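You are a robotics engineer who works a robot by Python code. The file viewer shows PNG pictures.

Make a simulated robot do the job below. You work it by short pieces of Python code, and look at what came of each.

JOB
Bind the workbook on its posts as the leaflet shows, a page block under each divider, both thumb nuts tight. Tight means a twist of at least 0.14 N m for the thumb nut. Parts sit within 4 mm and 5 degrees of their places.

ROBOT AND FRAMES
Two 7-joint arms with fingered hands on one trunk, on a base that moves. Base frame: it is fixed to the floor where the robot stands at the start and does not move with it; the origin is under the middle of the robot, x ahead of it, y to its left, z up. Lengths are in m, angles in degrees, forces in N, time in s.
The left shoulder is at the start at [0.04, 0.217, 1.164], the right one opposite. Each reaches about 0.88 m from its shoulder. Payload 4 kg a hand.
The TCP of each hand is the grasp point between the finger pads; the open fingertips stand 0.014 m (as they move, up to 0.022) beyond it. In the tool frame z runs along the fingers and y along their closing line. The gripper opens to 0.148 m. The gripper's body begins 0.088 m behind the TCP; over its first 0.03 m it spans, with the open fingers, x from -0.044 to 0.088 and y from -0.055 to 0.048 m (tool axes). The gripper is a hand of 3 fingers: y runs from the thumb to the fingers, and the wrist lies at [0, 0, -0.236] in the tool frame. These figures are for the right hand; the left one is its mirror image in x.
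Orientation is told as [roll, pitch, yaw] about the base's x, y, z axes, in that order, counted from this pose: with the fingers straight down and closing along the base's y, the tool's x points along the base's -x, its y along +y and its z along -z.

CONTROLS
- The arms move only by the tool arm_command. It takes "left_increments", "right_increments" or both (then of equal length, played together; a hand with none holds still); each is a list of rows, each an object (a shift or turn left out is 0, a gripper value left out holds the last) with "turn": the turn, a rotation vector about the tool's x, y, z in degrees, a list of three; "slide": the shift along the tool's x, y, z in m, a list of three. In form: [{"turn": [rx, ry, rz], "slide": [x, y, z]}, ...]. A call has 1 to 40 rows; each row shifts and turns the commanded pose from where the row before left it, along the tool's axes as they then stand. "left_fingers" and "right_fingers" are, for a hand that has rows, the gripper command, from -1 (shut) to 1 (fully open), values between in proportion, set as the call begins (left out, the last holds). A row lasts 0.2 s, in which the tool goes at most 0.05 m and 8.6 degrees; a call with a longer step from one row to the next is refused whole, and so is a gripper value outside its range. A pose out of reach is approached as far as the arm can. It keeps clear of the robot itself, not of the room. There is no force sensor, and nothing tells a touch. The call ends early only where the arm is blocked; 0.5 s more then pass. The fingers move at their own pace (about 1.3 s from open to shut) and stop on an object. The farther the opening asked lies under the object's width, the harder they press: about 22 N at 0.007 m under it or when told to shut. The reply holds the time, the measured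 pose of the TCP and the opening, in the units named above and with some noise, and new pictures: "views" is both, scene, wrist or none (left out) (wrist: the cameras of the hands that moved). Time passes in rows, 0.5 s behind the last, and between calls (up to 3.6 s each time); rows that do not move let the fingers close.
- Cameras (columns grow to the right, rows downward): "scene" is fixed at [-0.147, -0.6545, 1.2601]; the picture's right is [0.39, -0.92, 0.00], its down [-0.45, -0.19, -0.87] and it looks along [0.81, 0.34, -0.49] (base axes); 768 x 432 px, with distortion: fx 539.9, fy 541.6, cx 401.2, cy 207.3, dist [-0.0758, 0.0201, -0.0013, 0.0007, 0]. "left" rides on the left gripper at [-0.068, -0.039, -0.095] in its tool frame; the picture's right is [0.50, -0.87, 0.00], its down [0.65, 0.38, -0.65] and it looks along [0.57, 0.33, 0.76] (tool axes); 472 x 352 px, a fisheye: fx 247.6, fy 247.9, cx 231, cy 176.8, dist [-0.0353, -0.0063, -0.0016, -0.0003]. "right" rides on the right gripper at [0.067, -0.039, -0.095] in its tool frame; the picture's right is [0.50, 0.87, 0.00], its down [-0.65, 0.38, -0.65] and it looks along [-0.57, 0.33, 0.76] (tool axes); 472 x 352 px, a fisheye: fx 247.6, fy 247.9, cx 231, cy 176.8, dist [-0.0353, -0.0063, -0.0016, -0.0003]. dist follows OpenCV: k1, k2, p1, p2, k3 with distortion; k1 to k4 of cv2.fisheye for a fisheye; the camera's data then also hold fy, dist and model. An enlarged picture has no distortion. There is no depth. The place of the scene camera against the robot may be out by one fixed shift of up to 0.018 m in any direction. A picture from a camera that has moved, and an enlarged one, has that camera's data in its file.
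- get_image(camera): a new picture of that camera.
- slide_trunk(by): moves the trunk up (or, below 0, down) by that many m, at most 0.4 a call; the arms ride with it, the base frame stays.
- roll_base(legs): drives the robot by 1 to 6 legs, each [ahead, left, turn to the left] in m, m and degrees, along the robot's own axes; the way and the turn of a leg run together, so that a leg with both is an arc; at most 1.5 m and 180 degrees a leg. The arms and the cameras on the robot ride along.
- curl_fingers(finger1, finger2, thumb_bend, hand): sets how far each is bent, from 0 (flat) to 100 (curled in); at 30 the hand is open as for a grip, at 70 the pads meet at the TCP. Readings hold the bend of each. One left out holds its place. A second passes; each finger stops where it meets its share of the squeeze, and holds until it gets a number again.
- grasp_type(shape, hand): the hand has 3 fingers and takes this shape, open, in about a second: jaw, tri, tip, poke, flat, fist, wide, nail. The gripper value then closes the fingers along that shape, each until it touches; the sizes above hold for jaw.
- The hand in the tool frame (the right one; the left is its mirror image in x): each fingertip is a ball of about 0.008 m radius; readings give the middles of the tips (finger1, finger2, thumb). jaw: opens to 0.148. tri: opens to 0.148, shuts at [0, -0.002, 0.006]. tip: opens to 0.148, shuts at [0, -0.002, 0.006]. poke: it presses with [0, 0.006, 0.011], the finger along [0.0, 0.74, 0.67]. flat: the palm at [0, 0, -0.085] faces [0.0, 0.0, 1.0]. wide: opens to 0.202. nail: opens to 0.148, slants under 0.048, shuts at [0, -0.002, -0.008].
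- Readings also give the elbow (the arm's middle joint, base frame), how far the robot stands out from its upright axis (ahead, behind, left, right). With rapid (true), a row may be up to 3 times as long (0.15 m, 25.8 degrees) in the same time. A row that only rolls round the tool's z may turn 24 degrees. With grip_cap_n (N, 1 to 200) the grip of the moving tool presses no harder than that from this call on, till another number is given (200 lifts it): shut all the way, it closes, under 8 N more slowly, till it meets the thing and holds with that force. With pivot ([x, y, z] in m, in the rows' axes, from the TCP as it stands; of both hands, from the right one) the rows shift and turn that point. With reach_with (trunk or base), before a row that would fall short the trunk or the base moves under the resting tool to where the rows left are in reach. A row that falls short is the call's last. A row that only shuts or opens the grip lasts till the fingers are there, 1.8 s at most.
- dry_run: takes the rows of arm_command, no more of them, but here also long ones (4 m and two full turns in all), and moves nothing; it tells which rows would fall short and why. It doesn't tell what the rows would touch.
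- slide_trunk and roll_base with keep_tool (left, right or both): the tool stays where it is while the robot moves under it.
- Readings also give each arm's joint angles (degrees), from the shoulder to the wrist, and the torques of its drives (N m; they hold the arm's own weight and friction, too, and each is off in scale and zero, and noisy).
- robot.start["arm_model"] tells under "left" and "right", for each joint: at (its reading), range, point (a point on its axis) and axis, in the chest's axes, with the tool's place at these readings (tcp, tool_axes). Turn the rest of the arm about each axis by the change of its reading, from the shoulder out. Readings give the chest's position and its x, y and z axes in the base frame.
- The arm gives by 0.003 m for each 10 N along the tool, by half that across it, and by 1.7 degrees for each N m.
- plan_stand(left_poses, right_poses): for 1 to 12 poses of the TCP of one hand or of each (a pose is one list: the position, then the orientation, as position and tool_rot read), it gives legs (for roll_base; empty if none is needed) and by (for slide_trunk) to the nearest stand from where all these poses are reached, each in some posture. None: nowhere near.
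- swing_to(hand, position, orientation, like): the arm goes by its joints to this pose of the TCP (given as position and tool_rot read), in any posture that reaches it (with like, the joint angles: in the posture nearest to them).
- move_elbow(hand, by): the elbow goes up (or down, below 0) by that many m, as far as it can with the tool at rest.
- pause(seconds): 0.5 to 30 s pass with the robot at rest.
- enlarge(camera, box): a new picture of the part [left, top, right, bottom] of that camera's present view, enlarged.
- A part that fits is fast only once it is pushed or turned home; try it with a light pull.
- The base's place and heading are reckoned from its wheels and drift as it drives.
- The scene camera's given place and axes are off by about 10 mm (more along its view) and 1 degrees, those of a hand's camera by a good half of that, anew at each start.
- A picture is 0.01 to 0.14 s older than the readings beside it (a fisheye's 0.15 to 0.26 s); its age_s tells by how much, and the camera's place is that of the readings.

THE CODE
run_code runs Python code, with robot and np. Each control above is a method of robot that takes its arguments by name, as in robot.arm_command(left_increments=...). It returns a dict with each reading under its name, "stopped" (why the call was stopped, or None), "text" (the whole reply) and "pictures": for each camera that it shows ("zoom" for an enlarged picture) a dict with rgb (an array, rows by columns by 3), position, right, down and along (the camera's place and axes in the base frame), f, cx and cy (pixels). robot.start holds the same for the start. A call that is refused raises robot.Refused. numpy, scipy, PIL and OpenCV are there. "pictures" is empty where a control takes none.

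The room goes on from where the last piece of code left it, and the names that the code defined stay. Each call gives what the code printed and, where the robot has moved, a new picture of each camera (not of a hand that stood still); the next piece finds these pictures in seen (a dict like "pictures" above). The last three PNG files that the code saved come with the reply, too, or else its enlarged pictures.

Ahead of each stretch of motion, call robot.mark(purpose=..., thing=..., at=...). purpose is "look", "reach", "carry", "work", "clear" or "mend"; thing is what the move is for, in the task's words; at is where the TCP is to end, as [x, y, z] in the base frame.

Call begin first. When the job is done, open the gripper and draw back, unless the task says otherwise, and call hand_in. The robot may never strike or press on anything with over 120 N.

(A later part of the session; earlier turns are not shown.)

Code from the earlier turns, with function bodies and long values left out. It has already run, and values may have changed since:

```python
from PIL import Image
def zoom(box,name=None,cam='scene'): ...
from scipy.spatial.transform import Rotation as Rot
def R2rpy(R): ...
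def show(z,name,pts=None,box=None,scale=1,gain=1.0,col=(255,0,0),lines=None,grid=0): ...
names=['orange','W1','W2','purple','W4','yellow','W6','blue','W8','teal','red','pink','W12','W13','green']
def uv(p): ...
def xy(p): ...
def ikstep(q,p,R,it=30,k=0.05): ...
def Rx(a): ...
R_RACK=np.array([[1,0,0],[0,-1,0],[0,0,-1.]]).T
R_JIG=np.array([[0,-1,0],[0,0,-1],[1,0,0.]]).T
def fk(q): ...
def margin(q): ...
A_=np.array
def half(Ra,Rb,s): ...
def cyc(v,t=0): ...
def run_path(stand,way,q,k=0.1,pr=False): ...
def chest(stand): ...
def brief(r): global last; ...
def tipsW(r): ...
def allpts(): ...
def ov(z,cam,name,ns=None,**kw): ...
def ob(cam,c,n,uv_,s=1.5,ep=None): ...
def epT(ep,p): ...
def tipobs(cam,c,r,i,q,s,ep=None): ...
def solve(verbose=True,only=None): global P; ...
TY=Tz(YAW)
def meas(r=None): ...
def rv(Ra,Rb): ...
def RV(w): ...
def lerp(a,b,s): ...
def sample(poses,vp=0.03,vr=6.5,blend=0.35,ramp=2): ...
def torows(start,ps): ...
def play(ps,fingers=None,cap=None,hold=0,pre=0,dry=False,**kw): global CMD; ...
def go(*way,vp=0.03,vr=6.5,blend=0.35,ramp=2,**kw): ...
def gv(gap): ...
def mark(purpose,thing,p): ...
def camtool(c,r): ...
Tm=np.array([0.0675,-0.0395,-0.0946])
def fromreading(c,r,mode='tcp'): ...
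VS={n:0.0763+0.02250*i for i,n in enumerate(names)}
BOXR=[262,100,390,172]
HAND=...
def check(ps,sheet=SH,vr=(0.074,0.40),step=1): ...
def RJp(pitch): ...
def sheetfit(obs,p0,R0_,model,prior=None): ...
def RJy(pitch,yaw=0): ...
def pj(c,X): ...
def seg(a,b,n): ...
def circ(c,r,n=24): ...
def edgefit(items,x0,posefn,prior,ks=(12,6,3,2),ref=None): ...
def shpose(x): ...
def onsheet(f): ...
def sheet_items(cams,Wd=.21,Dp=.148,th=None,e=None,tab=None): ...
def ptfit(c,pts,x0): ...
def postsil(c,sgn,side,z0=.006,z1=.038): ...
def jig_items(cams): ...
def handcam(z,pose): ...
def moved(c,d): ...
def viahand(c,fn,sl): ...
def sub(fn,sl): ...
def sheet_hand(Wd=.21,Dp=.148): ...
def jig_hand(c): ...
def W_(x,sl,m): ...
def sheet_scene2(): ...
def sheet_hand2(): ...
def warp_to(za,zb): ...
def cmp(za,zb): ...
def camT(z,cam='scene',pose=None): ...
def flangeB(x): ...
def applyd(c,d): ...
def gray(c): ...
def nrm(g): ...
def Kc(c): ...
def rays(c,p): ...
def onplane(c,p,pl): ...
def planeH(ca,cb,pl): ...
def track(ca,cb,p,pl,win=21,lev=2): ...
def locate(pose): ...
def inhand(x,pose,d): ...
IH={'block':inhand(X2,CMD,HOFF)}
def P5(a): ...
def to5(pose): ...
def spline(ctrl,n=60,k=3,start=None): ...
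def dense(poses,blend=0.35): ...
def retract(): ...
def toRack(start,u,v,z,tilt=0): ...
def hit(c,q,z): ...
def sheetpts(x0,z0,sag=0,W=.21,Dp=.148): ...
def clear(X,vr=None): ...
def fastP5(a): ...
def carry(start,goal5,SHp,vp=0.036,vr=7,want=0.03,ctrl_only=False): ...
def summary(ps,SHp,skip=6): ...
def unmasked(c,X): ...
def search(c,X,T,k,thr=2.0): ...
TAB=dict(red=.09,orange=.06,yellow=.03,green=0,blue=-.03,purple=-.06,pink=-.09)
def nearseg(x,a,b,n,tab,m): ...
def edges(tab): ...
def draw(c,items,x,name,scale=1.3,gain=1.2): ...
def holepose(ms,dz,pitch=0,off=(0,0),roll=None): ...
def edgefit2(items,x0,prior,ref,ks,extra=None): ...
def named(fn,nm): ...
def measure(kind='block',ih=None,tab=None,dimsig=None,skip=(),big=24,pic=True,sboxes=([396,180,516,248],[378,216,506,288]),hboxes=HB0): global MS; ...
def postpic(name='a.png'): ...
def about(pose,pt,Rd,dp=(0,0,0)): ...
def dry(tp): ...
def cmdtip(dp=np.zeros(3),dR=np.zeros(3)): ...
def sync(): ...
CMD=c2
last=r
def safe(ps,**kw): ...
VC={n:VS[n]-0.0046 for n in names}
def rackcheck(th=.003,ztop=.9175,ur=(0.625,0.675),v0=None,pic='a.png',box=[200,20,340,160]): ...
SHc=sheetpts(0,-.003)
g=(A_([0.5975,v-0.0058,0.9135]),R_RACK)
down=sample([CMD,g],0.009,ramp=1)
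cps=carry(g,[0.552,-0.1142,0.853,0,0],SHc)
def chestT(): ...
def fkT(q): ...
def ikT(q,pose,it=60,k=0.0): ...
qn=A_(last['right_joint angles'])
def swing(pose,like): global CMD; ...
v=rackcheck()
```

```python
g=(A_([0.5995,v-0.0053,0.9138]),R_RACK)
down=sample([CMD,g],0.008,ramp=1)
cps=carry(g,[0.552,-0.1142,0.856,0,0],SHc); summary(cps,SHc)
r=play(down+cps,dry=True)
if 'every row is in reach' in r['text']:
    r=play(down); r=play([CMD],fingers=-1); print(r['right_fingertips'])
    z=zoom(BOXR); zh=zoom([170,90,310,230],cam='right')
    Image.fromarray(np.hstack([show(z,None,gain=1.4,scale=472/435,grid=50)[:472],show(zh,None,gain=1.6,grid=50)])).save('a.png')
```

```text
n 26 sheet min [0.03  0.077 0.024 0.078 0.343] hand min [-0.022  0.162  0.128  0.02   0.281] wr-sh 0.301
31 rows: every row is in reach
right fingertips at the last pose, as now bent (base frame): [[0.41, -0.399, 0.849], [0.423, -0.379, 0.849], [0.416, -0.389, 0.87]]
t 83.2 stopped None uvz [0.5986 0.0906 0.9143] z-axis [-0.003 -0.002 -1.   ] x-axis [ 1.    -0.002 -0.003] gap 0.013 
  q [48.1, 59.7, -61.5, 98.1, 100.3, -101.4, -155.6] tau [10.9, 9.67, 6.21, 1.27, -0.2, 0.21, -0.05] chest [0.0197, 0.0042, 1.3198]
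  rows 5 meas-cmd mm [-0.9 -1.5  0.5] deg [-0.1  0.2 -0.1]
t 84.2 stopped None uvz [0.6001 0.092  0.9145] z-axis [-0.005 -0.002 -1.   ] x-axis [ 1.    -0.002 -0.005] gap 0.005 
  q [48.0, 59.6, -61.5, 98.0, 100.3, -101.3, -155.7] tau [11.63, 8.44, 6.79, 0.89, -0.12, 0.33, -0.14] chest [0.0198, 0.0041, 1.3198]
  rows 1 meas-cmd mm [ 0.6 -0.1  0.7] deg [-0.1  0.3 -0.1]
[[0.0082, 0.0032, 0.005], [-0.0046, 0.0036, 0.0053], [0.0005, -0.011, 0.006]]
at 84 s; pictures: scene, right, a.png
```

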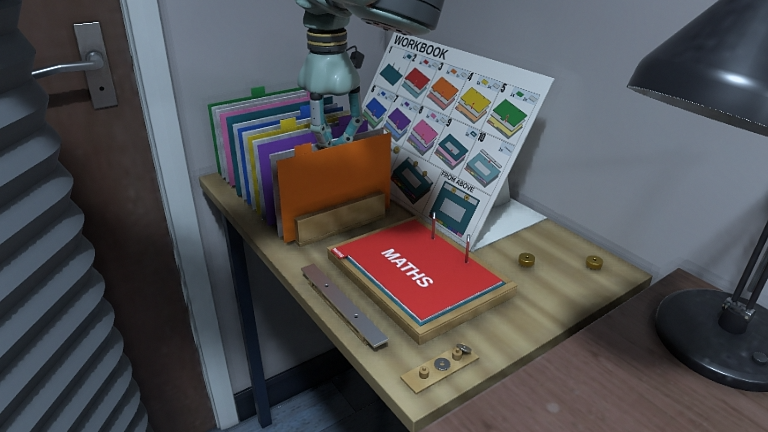

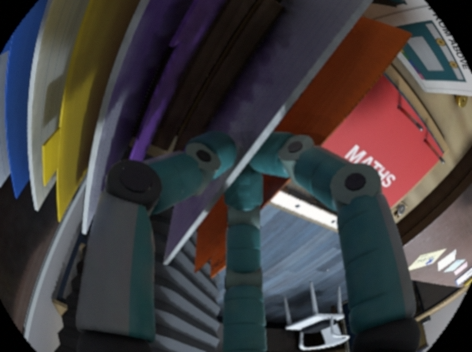

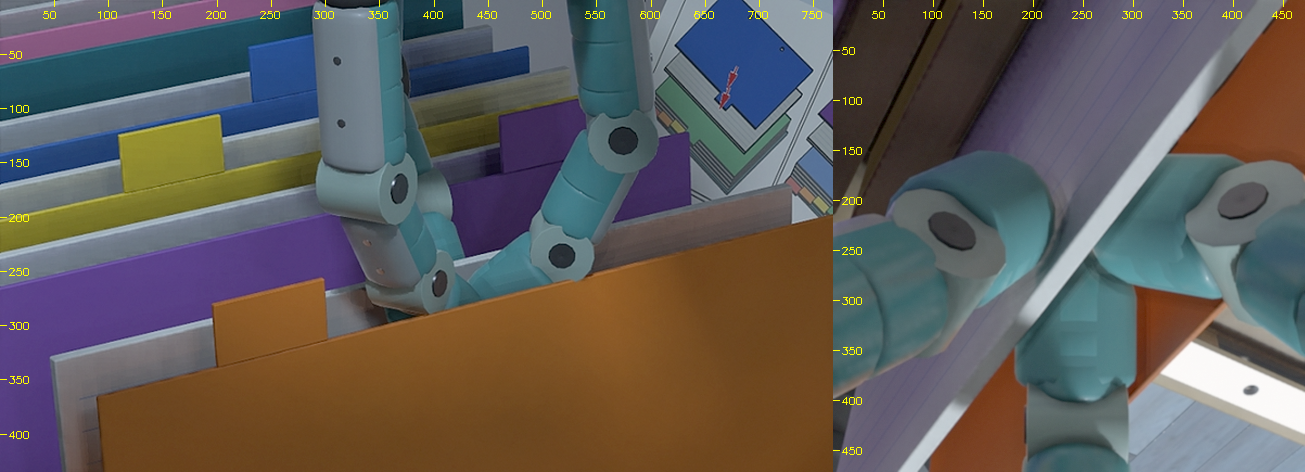

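```python
mark('carry','page block',[0.553,-0.114,0.82])
r=safe(cps,pre=1,hold=3); print(r['right_fingertips'])
ih=(A_([0.0,0.0042,0.133]),R_JIG.T@Rot.from_euler('xyz',[0,4.6,0],degrees=True).as_matrix())
ms=measure('block',ih=ih)
```

```text
t 91.4 stopped None uvz [ 0.5508 -0.1147  0.8556] z-axis [ 1.    -0.    -0.005] x-axis [-0.    -1.     0.002] gap 0.0048 
  q [5.8, 51.5, -86.9, 96.2, 18.7, -157.3, 29.4] tau [1.79, 10.96, 1.99, 2.5, -0.64, -0.8, -0.06] chest [0.0191, 0.0033, 1.3219]
  rows 30 meas-cmd mm [-1.2 -0.5 -0.4] deg [-0.1  0.3 -0. ]
[[0.0061, 0.0038, 0.0035], [-0.0035, 0.0042, 0.0041], [0.0003, -0.0093, 0.0053]]
sheet [ 0.6854 -0.1082  0.8461] rpy [-1.62  4.82  0.52] sd [0.07 0.08 0.06] dims [  2.93  12.31 104.73 148.32   3.16]
hole-post mm A [-3.41  0.97 11.99] B [-2.76  1.01 14.42] | cam [ 0.5  5.  -5.5] [-0.14 -0.07  0.1 ] leaf (97, 0.03)
far70:0.05 left12:0.14 right5:0.18 hA37:0.14 hB37:0.13 far30:0.06 right53:0.18 near36:0.19 hB37:0.14 Hfar40:0.08 Hright27:0.09 Hnear32:0.05 Hfar57:0.10 Hnear7:0.36 Hleft24:0.01 Hnear38:1.10 Hfar68:0.08 Hright48:0.12 Hnear35:0.26
at 91 s; pictures: scene, right, a.png
```

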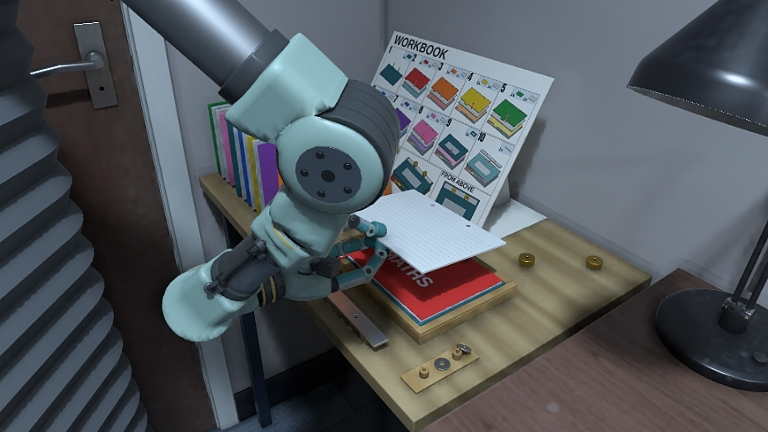

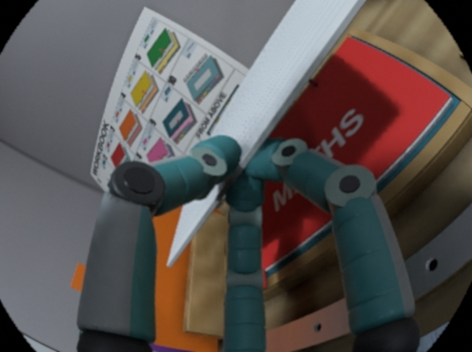

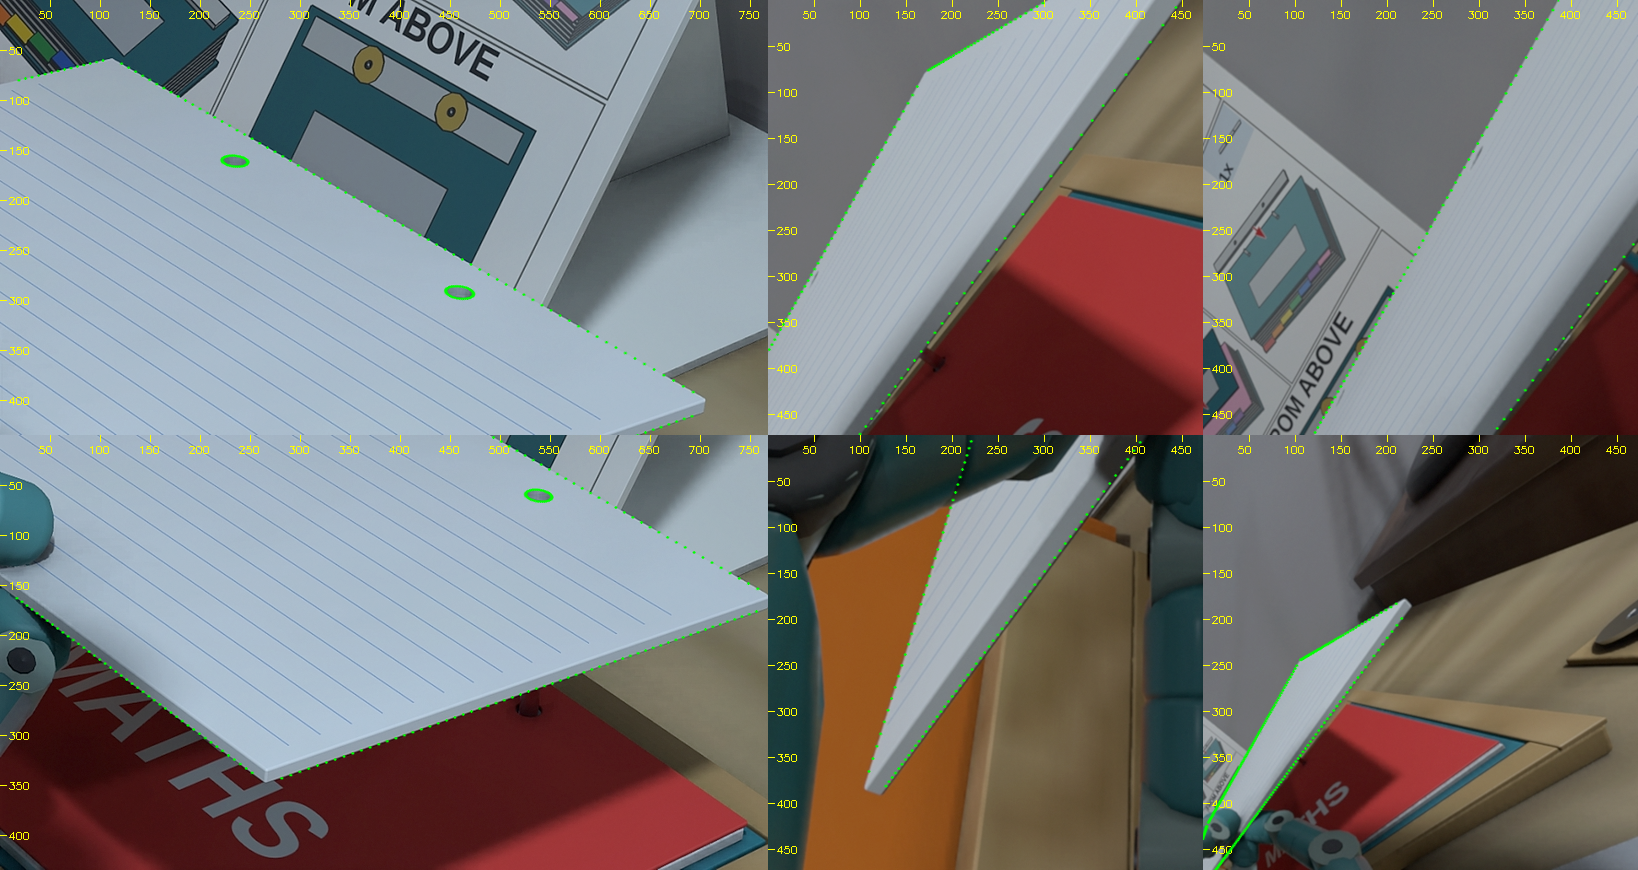

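```python
IH['block']=ms['ih']
def thread(ms,dz0=0.006,dz1=-0.007,roll=None,off=(0,0),pitch=0):
    r=safe(sample([CMD,holepose(ms,dz0,roll=roll,off=off,pitch=pitch),holepose(ms,dz1,roll=roll,off=off,pitch=pitch)],0.003,1.0,0.25,1),hold=1)
    postpic(); return r
ms0=ms; r=thread(ms0,roll=-0.7)
```

```text
t 94.2 stopped None uvz [ 0.5546 -0.1129  0.8362] z-axis [ 1.    -0.005  0.002] x-axis [-0.005 -1.    -0.012] gap 0.0048 
  q [2.7, 48.8, -81.3, 90.3, 7.8, -146.5, 21.6] tau [2.78, 12.57, 1.49, 2.36, -0.58, -0.65, -0.15] chest [0.0174, 0.0035, 1.3221]
  rows 9 meas-cmd mm [-0.5  1.3  0.4] deg [-0.21 -0.11  0.16]
at 94 s; pictures: scene, right, a.png
```

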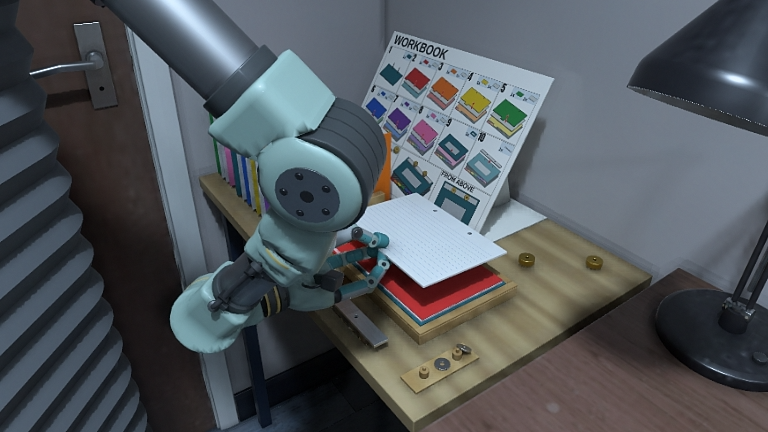

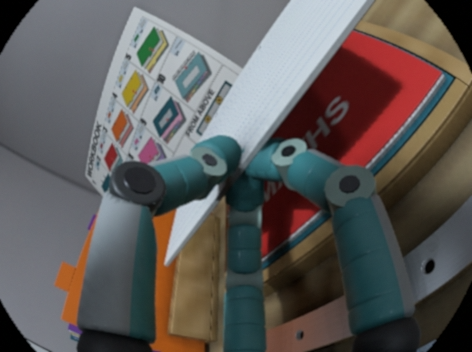

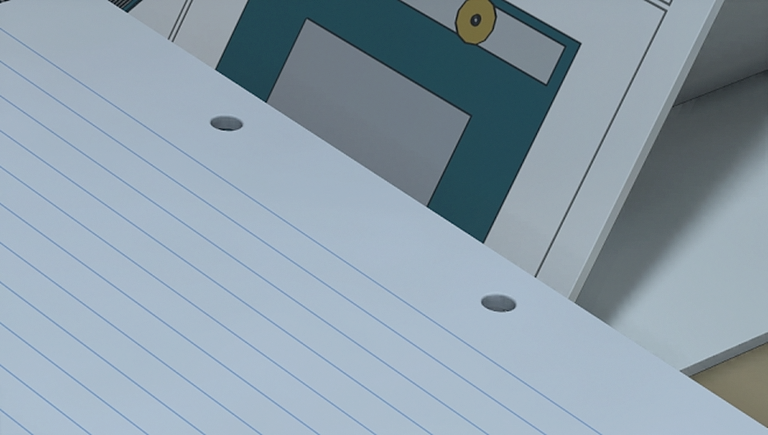

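```python
r=robot.pause(seconds=0.5); last=r
ih=(ms0['ih'][0]+[0,-.009,0],Rx(4)@ms0['ih'][1])
ms=measure('block',ih=ih)
```

```text
sheet [ 0.6899 -0.1088  0.8338] rpy [0.52 2.08 0.01] sd [0.06 0.07 0.06] dims [  2.93  12.31 104.73 148.32   3.16]
hole-post mm A [1.61 0.51 1.16] B [1.33 0.51 0.61] | cam [ 1.9  5.9 -4.2] [-0.26 -0.37  0.01] leaf (97, 0.03)
far66:0.07 left14:0.11 hA38:0.09 hB39:0.09 far39:0.08 right55:0.11 near25:0.25 hB35:0.15 Hfar36:0.03 Hright34:0.03 Hnear28:0.33 Hfar62:0.12 Hnear15:0.14 Hleft22:0.02 Hnear53:0.10 Hfar67:0.10 Hright50:0.06 Hnear33:0.42
at 95 s; pictures: scene, a.png
```

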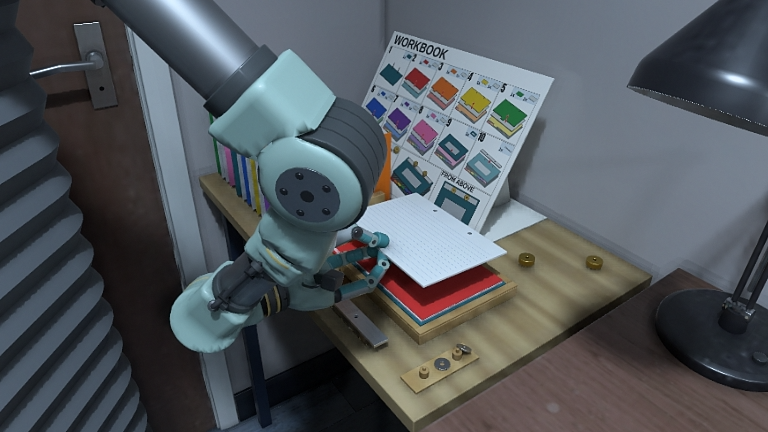

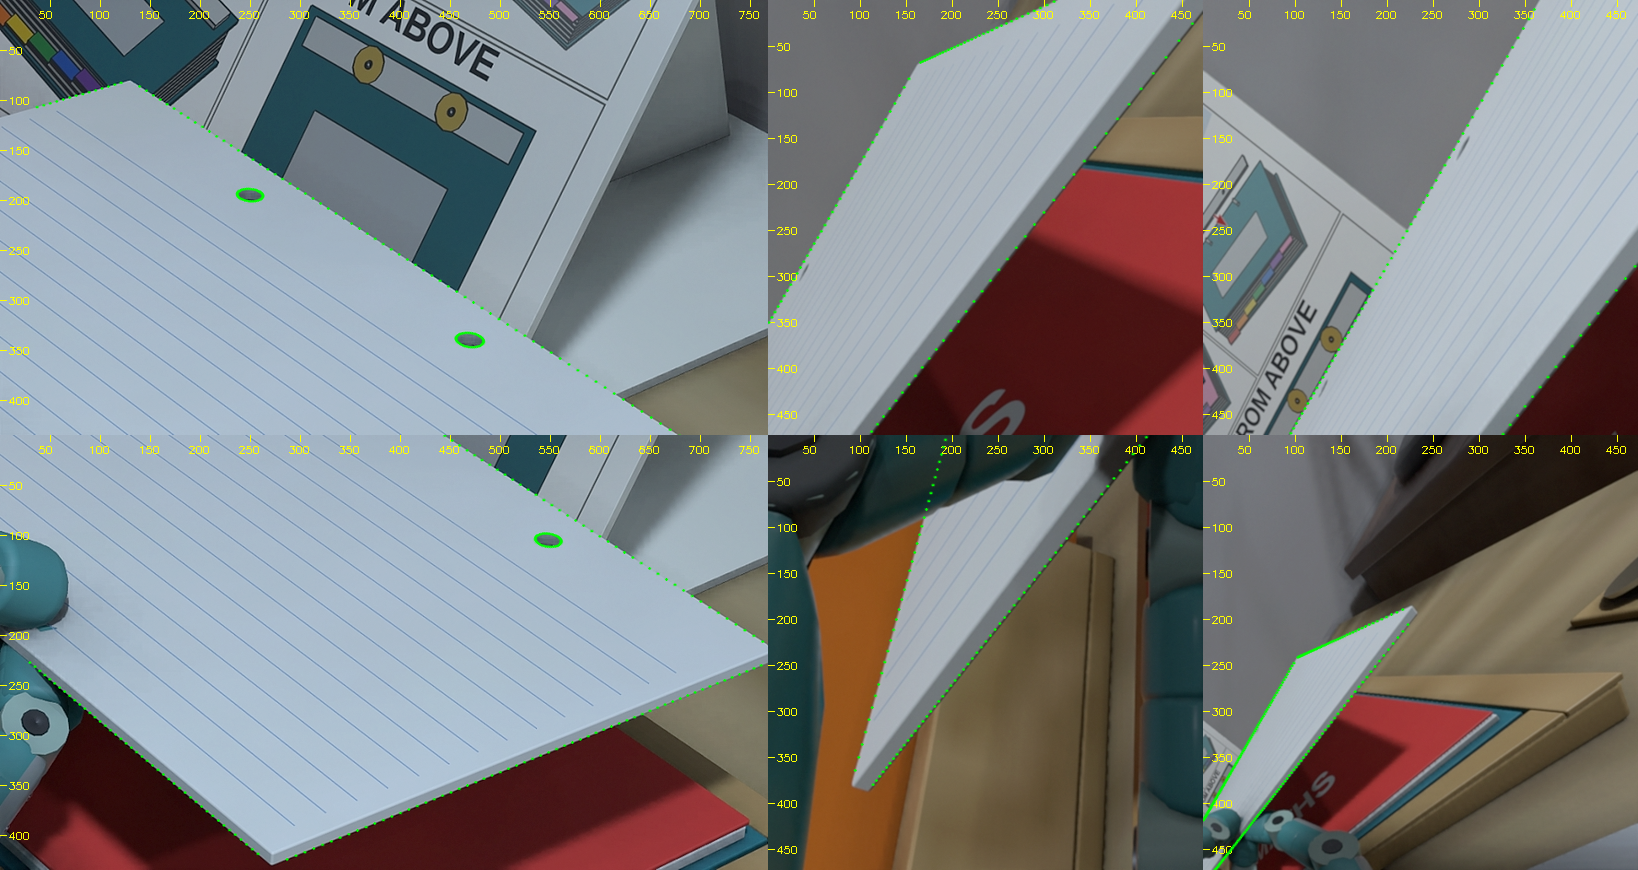

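```python
ms1=ms
r=go(holepose(ms1,0.0008),vp=0.0008,hold=2,ramp=0); postpic();
```

```text
t 96.2 stopped None uvz [ 0.5543 -0.1135  0.8351] z-axis [ 1.    -0.005  0.002] x-axis [-0.005 -1.    -0.009] gap 0.0048 
  q [2.5, 48.8, -81.2, 90.4, 7.8, -146.6, 21.6] tau [1.01, 11.21, 1.64, 2.27, -0.58, -0.73, -0.01] chest [0.0178, 0.0033, 1.3221]
  rows 5 meas-cmd mm [ 0.7  1.7 -0.6] deg [-0.41 -0.11 -0.04]
at 96 s; pictures: scene, a.png
```

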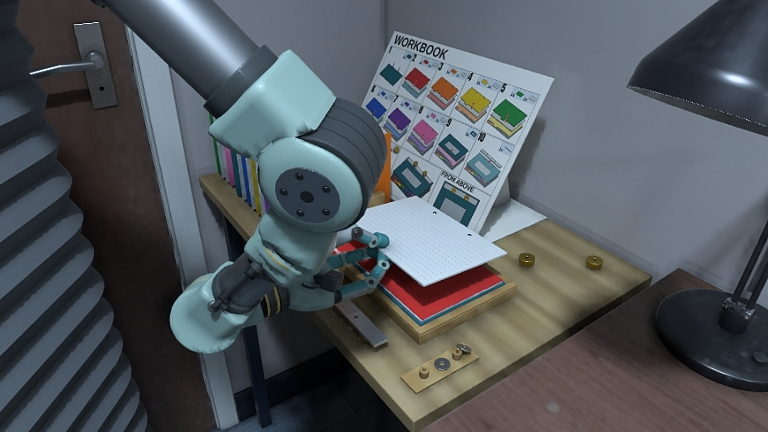

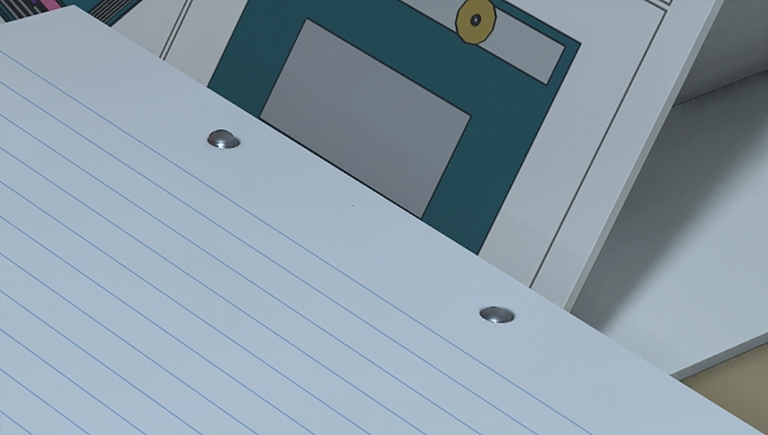

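```python
ms=measure('block',ih=ms1['ih'],skip=('hA','hB'),pic=False)
e=(ms['eA']+ms['eB'])/2
# free-hanging model (ms0) shifted to agree with the present hand position
h0=holepose(ms0,-0.007,roll=-0.7); off=(CMD[0]-h0[0])[:2]-e[:2]; print('off',off)
NST=0.004  # stack height so far
def lower(ms0,off,stack,roll=None,zmin=0.8145):
    dz=-0.053+stack+0.0075; ztcp=max(zmin,0.7784+0.004+stack+0.027)
    for pit in np.arange(0,14,.25):
        b=holepose(ms0,dz,pitch=pit,off=off,roll=roll)
        if b[0][2]>=ztcp: break
    a=holepose(ms0,(dz-0.007)/2+0.003,pitch=pit*0.3,off=off,roll=roll); print('lower to',b[0],'pitch',pit)
    return safe(sample([CMD,a,b],0.006,1.5,0.4,1))
r=lower(ms0,off,NST,roll=-0.7)
z=zoom([290,170,530,340]); show(z,'a.png',gain=1.3,scale=1)
```

```text
sheet [ 0.6887 -0.1088  0.831 ] rpy [-0.71  2.64 -0.03] sd [0.14 0.18 0.12] dims [  2.93  12.31 104.73 148.32   3.16]
hole-post mm A [ 0.43  0.41 -2.44] B [ 0.17  0.41 -1.25] | cam [ 4.9  1.8 -8.2] [-0.04 -0.93  0.57] leaf (97, 0.03)
far65:0.07 left12:0.14 far39:0.11 right44:1.09 near4:1.95 Hfar24:0.78 Hright36:0.13 Hfar18:0.71 Hleft8:0.82 Hnear19:1.08 Hfar61:0.59 Hright46:0.08
off [-0.0018 -0.0014]
lower to [ 0.5546 -0.1155  0.8146] pitch 5.75
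t 97.8 stopped None uvz [ 0.555  -0.1143  0.8134] z-axis [ 0.994 -0.007 -0.105] x-axis [-0.009 -1.    -0.016] gap 0.0048 
  q [5.1, 49.7, -85.2, 91.3, 8.6, -139.7, 19.1] tau [2.74, 11.77, 1.43, 2.51, -0.55, -0.69, -0.16] chest [0.0177, 0.0039, 1.3204]
  rows 6 meas-cmd mm [ 0.4  1.2 -1.2] deg [0.04 0.24 0.05]
at 98 s; pictures: scene, right, a.png
```

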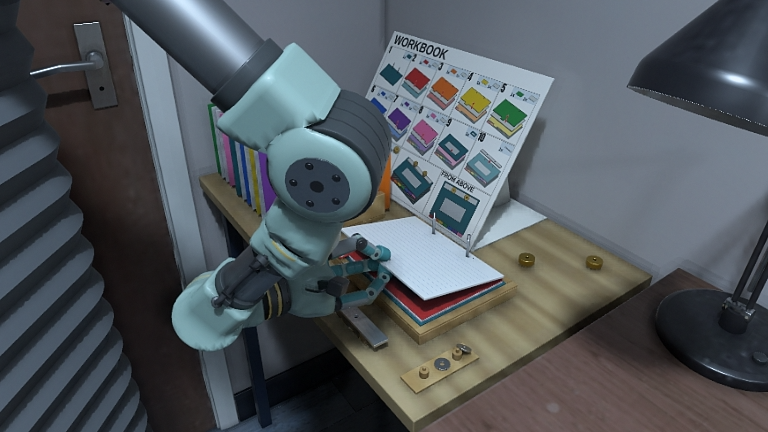

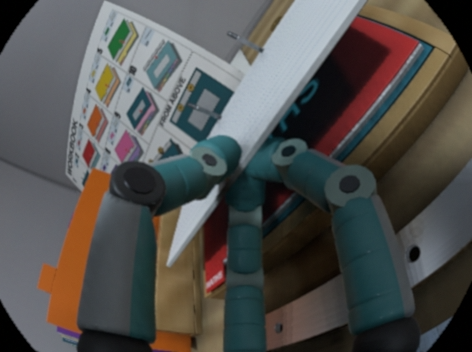

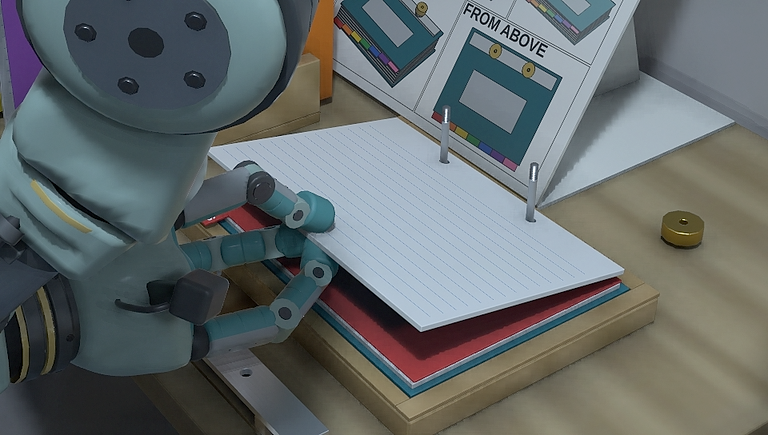

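```python
def release_and_go(thing,nxt,u,v,zh,zg,goal5,SHp,tilt=0,gap=0.013):
    rt=retract(); ps=toRack(rt[-1],u,v,zh,tilt); g=(A_([u,v,zg]),ps[-1][1])
    cps=carry((g[0],R_RACK),goal5,SHp)
    rr=robot.dry_run(right_increments=torows(CMD,[rt[-1]]+ps+[g]+cps[1::2]))
    if 'every row is in reach' not in rr['text']: print(len(ps),rr['text']); raise RuntimeError('not in reach')
    summary(ps[:-2],None)
    mark('clear',thing,rt[-1][0]); r=play(rt[:2],fingers=gv(gap),pre=1)
    mark('reach',nxt,g[0]); r=play(rt[2:]+ps,hold=2); print(r['right_fingertips'])
    z=zoom([310,195,530,350]); show(z,'b.png',gain=1.3,scale=1)
SHd=sheetpts(0,-.008)
VC={n:VS[n]-0.0040 for n in names}
release_and_go('page block','orange divider',0.5995,VC['orange']-0.003,0.942,0.909,[0.560,-0.1148,0.848,0,0],SHd)
v=rackcheck(th=.001)
```

```text
n 17 sheet min [0. 0. 0. 0. 0.] hand min [ 0.03   0.189  0.134 -0.003  0.316] wr-sh 0.348
t 99.6 stopped None uvz [ 0.5432 -0.1141  0.8153] z-axis [ 0.994 -0.007 -0.105] x-axis [-0.009 -1.    -0.016] gap 0.0123 
  q [3.5, 48.9, -83.8, 92.2, 8.5, -141.7, 19.4] tau [2.39, 10.48, 1.62, 1.94, -0.52, -0.71, -0.09] chest [0.0174, 0.004, 1.3204]
  rows 3 meas-cmd mm [-0.3  1.4  0.2] deg [0.04 0.24 0.05]
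t 104.5 stopped None uvz [0.6016 0.0704 0.9399] z-axis [-0.005 -0.005 -1.   ] x-axis [ 1.     0.003 -0.005] gap 0.0124 
  q [37.3, 59.5, -42.8, 101.8, 104.5, -114.8, -152.7] tau [10.79, 11.24, 6.46, 1.67, -0.1, 0.21, -0.08] chest [0.0194, 0.0039, 1.3218]
  rows 22 meas-cmd mm [ 2.1  1.1 -2.1] deg [-0.3  0.3  0.2]
[[0.012, 0.007, 0.0066], [-0.0133, 0.0075, 0.0061], [-0.0003, -0.0145, 0.0064]]
sheet mid v 0.0706, from TCP 0.0013
at 104 s; pictures: scene, right, b.png, a.png
```

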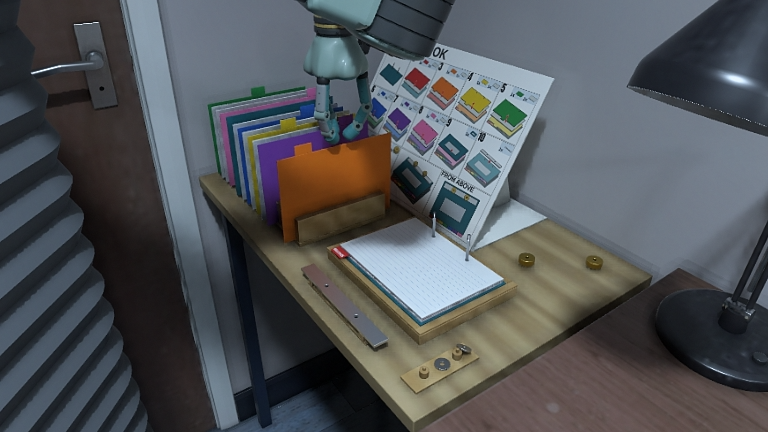

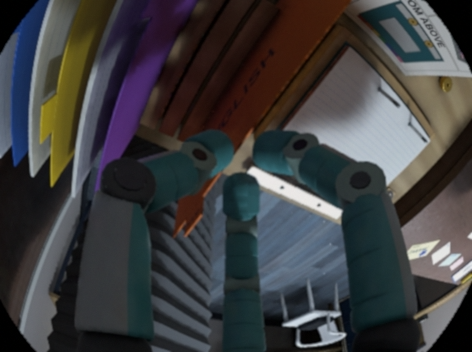

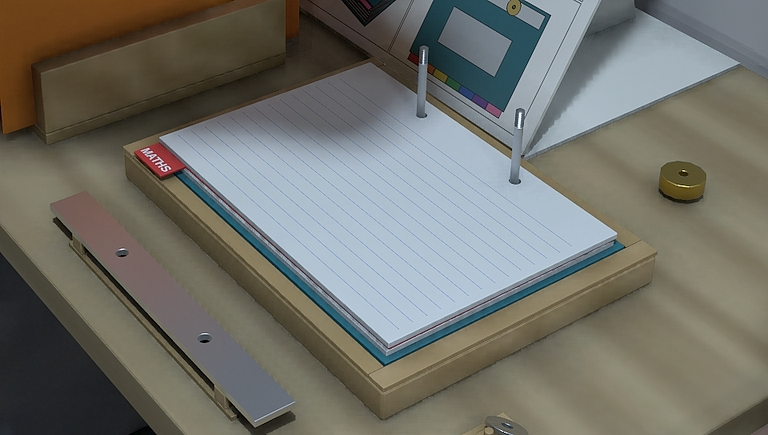

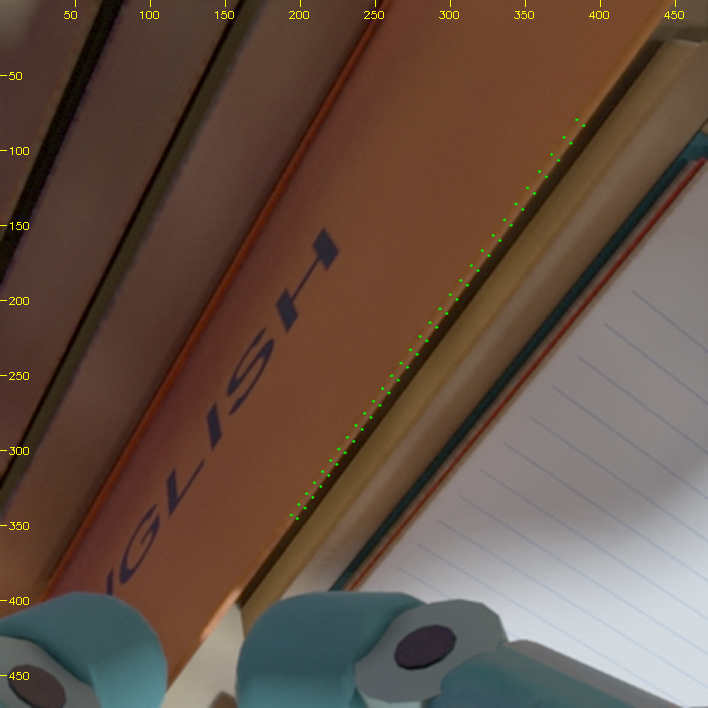

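```python
def pick(thing,u,v,zg,goal5,SHp,R=R_RACK,check_pic=True):
    g=(A_([u,v,zg]),R); down=sample([CMD,g],0.008,ramp=1)
    cps=carry(g,goal5,SHp); summary(cps,SHp)
    rr=robot.dry_run(right_increments=torows(CMD,down+cps))
    if 'every row is in reach' not in rr['text']: print(rr['text']); raise RuntimeError('not in reach')
    r=play(down); r=play([CMD],fingers=-1,hold=1); print(r['right_fingertips'])
    zh=zoom([170,90,310,230],cam='right'); show(zh,'c.png',gain=1.6,grid=50)
    return cps
cps=pick('orange divider',0.5985,v-0.004,0.909,[0.560,-0.1148,0.848,0,0],SHd)
mark('carry','orange divider',[0.56,-0.115,0.82])
r=safe(cps,hold=3); print(r['right_fingertips'])
IH['div']=(A_([0.0,-0.002,0.128]),R_JIG.T@Rot.from_euler('xyz',[0,1.8,0],degrees=True).as_matrix())
ms=measure('div',tab=TAB['orange'])
```

```text
n 26 sheet min [0.028 0.07  0.016 0.07  0.37 ] hand min [0.003 0.161 0.119 0.012 0.306] wr-sh 0.308
t 106.1 stopped None uvz [0.5989 0.0676 0.9108] z-axis [-0.005 -0.005 -1.   ] x-axis [ 1.     0.003 -0.005] gap 0.0124 
  q [33.2, 58.1, -42.0, 99.7, 99.1, -110.3, -156.5] tau [10.47, 11.26, 5.89, 2.0, -0.09, 0.22, -0.03] chest [0.0194, 0.0039, 1.3218]
  rows 6 meas-cmd mm [0.4 1.  1.8] deg [-0.3  0.3  0.2]
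t 107.6 stopped None uvz [0.5989 0.0682 0.9081] z-axis [-0.005 -0.004 -1.   ] x-axis [ 1.     0.003 -0.005] gap 0.0014 
  q [33.1, 58.0, -42.0, 99.7, 99.0, -110.1, -156.6] tau [10.88, 12.44, 6.59, 2.23, -0.08, -0.04, -0.12] chest [0.0198, 0.004, 1.3218]
  rows 2 meas-cmd mm [ 0.4  1.6 -0.9] deg [-0.2  0.3  0.2]
[[0.0045, 0.0024, 0.0047], [-0.0043, 0.0027, 0.0048], [0.0002, -0.0086, 0.005]]
t 113.5 stopped None uvz [ 0.5588 -0.1147  0.8453] z-axis [ 1.     0.005 -0.005] x-axis [ 0.005 -1.    -0.002] gap 0.0018 
  q [9.1, 51.4, -90.9, 93.8, 20.7, -155.9, 31.5] tau [3.03, 12.73, 1.38, 2.68, -0.49, -0.51, -0.14] chest [0.019, 0.0015, 1.3191]
  rows 29 meas-cmd mm [-1.2  0.1 -2.7] deg [0.1 0.3 0.3]
[[0.0045, 0.0024, 0.0047], [-0.0043, 0.0027, 0.0048], [0.0002, -0.0086, 0.005]]
sheet [ 0.6909 -0.1107  0.8386] rpy [ 0.35  4.1  -0.3 ] sd [0.07 0.08 0.06] dims [  1.   12.2 104.8 148.    3.1]
hole-post mm A [ 2.84 -1.4   6.82] B [ 2.12 -1.4   6.53] | cam [ 2.9  4.7 -5.9] [ 0.1  -0.04  0.03] leaf (97, 0.03)
far69:0.04 left12:0.08 hA37:0.15 hB29:0.18 far35:0.09 right23:0.26 near26:0.33 hB28:0.13 Hfar40:0.04 Hright32:0.03 Hnear14:0.73 Hfar54:0.16 Hnear11:0.71 Hleft23:0.09 Hnear5:0.93 Hfar64:0.18 Hright50:0.10 Hnear17:0.64
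at 114 s; pictures: scene, right, c.png, a.png
```

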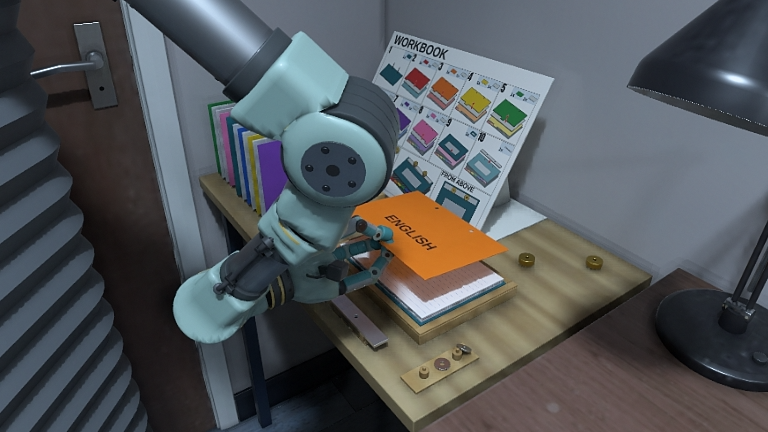

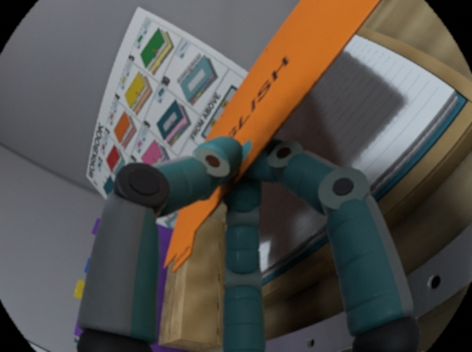

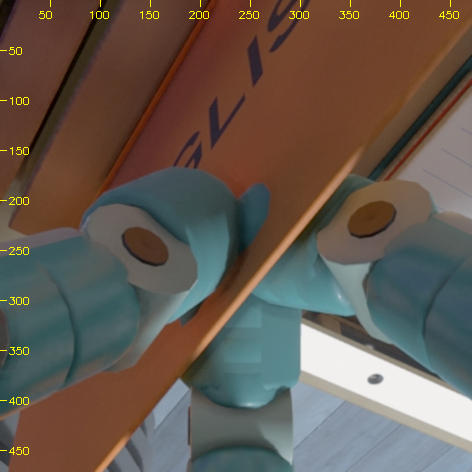

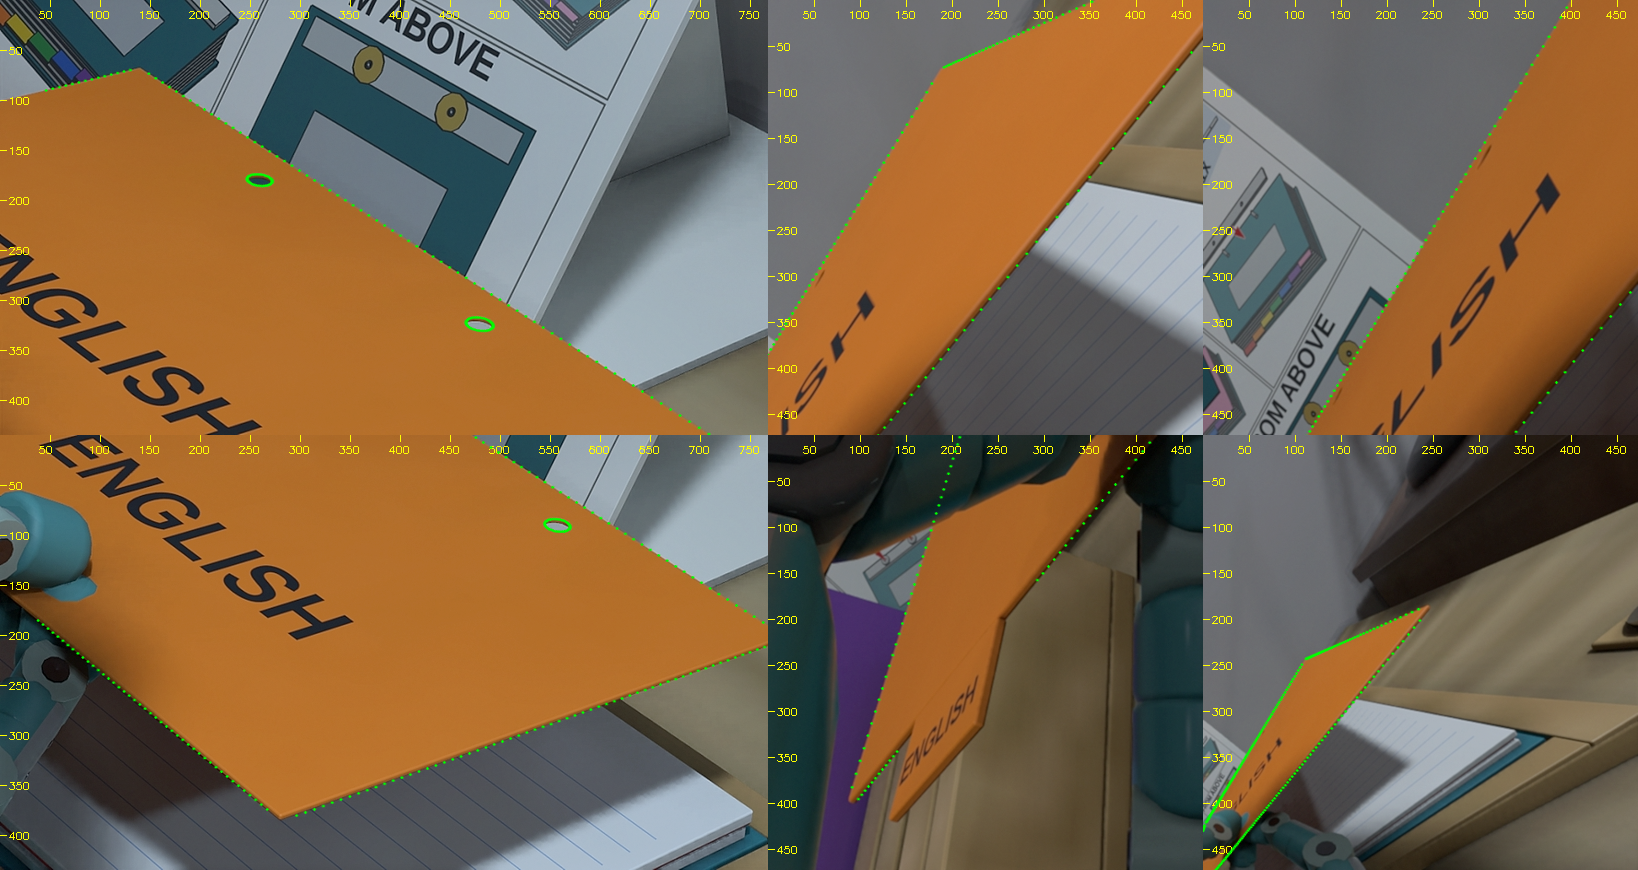

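```python
HMEAN=np.r_[0.0020,0.0054,-0.0040,np.radians([-0.1,-0.15,0.03])]
def drift(ms,k=0.7):
    dd=k*(HMEAN-ms['x'][11:]); cam=ms['pose'][0]+ms['pose'][1]@Tm
    return dd[:3]+np.cross(dd[3:],ms['mid']-cam)
ms0=ms; IH['div']=ms['ih']; df=drift(ms0); print(df*1000)
off=-df[:2]
r=thread(ms0,dz0=0.0035,dz1=-0.007,off=off)
```

```text
[-0.5844  0.3414  1.4389]
t 115.2 stopped None uvz [ 0.5566 -0.1132  0.8341] z-axis [ 1.     0.012 -0.003] x-axis [ 0.012 -1.     0.002] gap 0.0018 
  q [5.1, 49.6, -85.4, 90.2, 10.4, -147.5, 23.6] tau [2.25, 11.2, 1.64, 2.17, -0.59, -0.68, -0.2] chest [0.0186, 0.0045, 1.321]
  rows 7 meas-cmd mm [-1.6  1.7 -0.2] deg [-0.1   0.2   0.18]
at 115 s; pictures: scene, right, a.png
```

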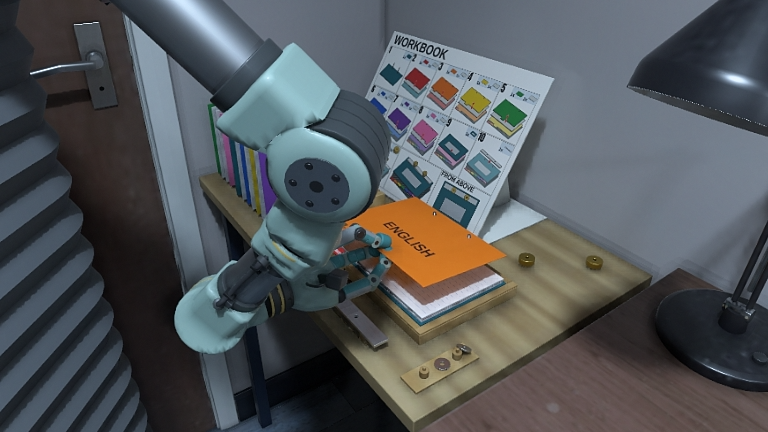

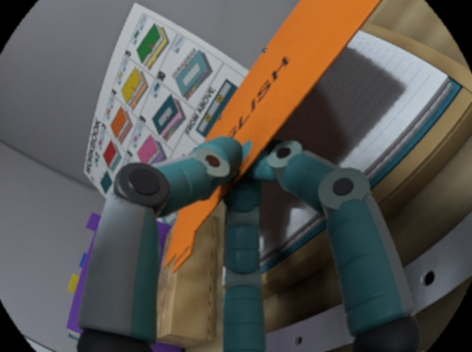

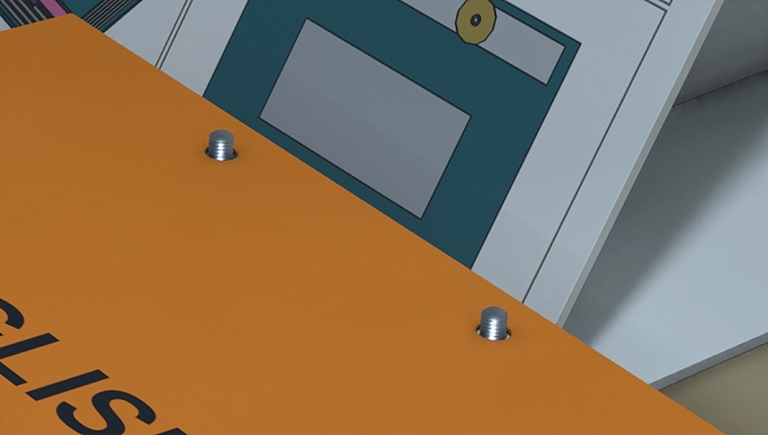

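```python
def retract(L=0.022):
    p,R=CMD; return [(p+[-0.2*L,0,0],R),(p+[-0.55*L,0,0.0005],R),(p+[-L,0,0.002],R)]
def release_and_go(thing,nxt,u,v,zh,zg,goal5,SHp,tilt=0,gap=0.012,L=0.022):
    rt=retract(L); ps=toRack(rt[-1],u,v,zh,tilt); g=(A_([u,v,zg]),ps[-1][1])
    cps=carry((g[0],R_RACK),goal5,SHp)
    rr=robot.dry_run(right_increments=torows(CMD,[rt[-1]]+ps+[g]+cps[1::2]))
    if 'every row is in reach' not in rr['text']: print(len(ps),rr['text']); raise RuntimeError('not in reach')
    summary(ps[:-2],None)
    mark('clear',thing,rt[-1][0]); r=play(rt,fingers=gv(gap),pre=1)
    mark('reach',nxt,g[0]); r=play(ps,hold=2); print(r['right_fingertips'])
    z=zoom([310,195,530,350]); show(z,'b.png',gain=1.3,scale=1)
r=lower(ms0,off,0.007)
release_and_go('orange divider','page block',0.5995,VC['W4']-0.003,0.942,0.9155,[0.5535,-0.1148,0.85,0,0],SHc,L=0.028,gap=0.011)
v=rackcheck()
```

```text
lower to [ 0.5593 -0.1148  0.8167] pitch 6.25
t 116.7 stopped None uvz [ 0.5571 -0.1132  0.8174] z-axis [ 0.994  0.013 -0.111] x-axis [ 0.014 -1.     0.003] gap 0.0018 
  q [8.2, 50.8, -89.8, 92.1, 11.2, -140.8, 20.5] tau [3.76, 13.33, 1.61, 1.59, -0.24, -0.48, -0.13] chest [0.0181, 0.0057, 1.3205]
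  rows 6 meas-cmd mm [-2.2  1.6  0.7] deg [-0.26  0.15  0.29]
n 17 sheet min [0. 0. 0. 0. 0.] hand min [ 0.027  0.189  0.134 -0.001  0.235] wr-sh 0.347
t 118.7 stopped None uvz [ 0.5323 -0.1138  0.82  ] z-axis [ 0.993  0.014 -0.113] x-axis [ 0.014 -1.     0.002] gap 0.0104 
  q [4.1, 49.6, -86.5, 94.6, 11.2, -145.4, 21.3] tau [1.79, 10.09, 1.45, 1.55, -0.58, -0.61, -0.01] chest [0.0171, 0.0045, 1.3207]
  rows 4 meas-cmd mm [1.  1.1 1.3] deg [-0.16  0.25  0.29]
t 123.2 stopped None uvz [0.5981 0.1601 0.9409] z-axis [-0.    -0.002 -1.   ] x-axis [ 1.    -0.003  0.   ] gap 0.011 
  q [49.2, 47.8, -52.1, 91.6, 103.3, -117.4, -148.2] tau [13.85, 7.17, 6.5, 2.39, -0.15, 0.24, -0.16] chest [0.0195, 0.0036, 1.3225]
  rows 21 meas-cmd mm [-1.4  0.8 -1.1] deg [-0.1  0.  -0.2]
[[0.0125, 0.0073, 0.0054], [-0.0107, 0.007, 0.0057], [-0.0002, -0.0129, 0.0061]]
sheet mid v 0.1646, from TCP 0.0053
at 123 s; pictures: scene, right, b.png, a.png
```

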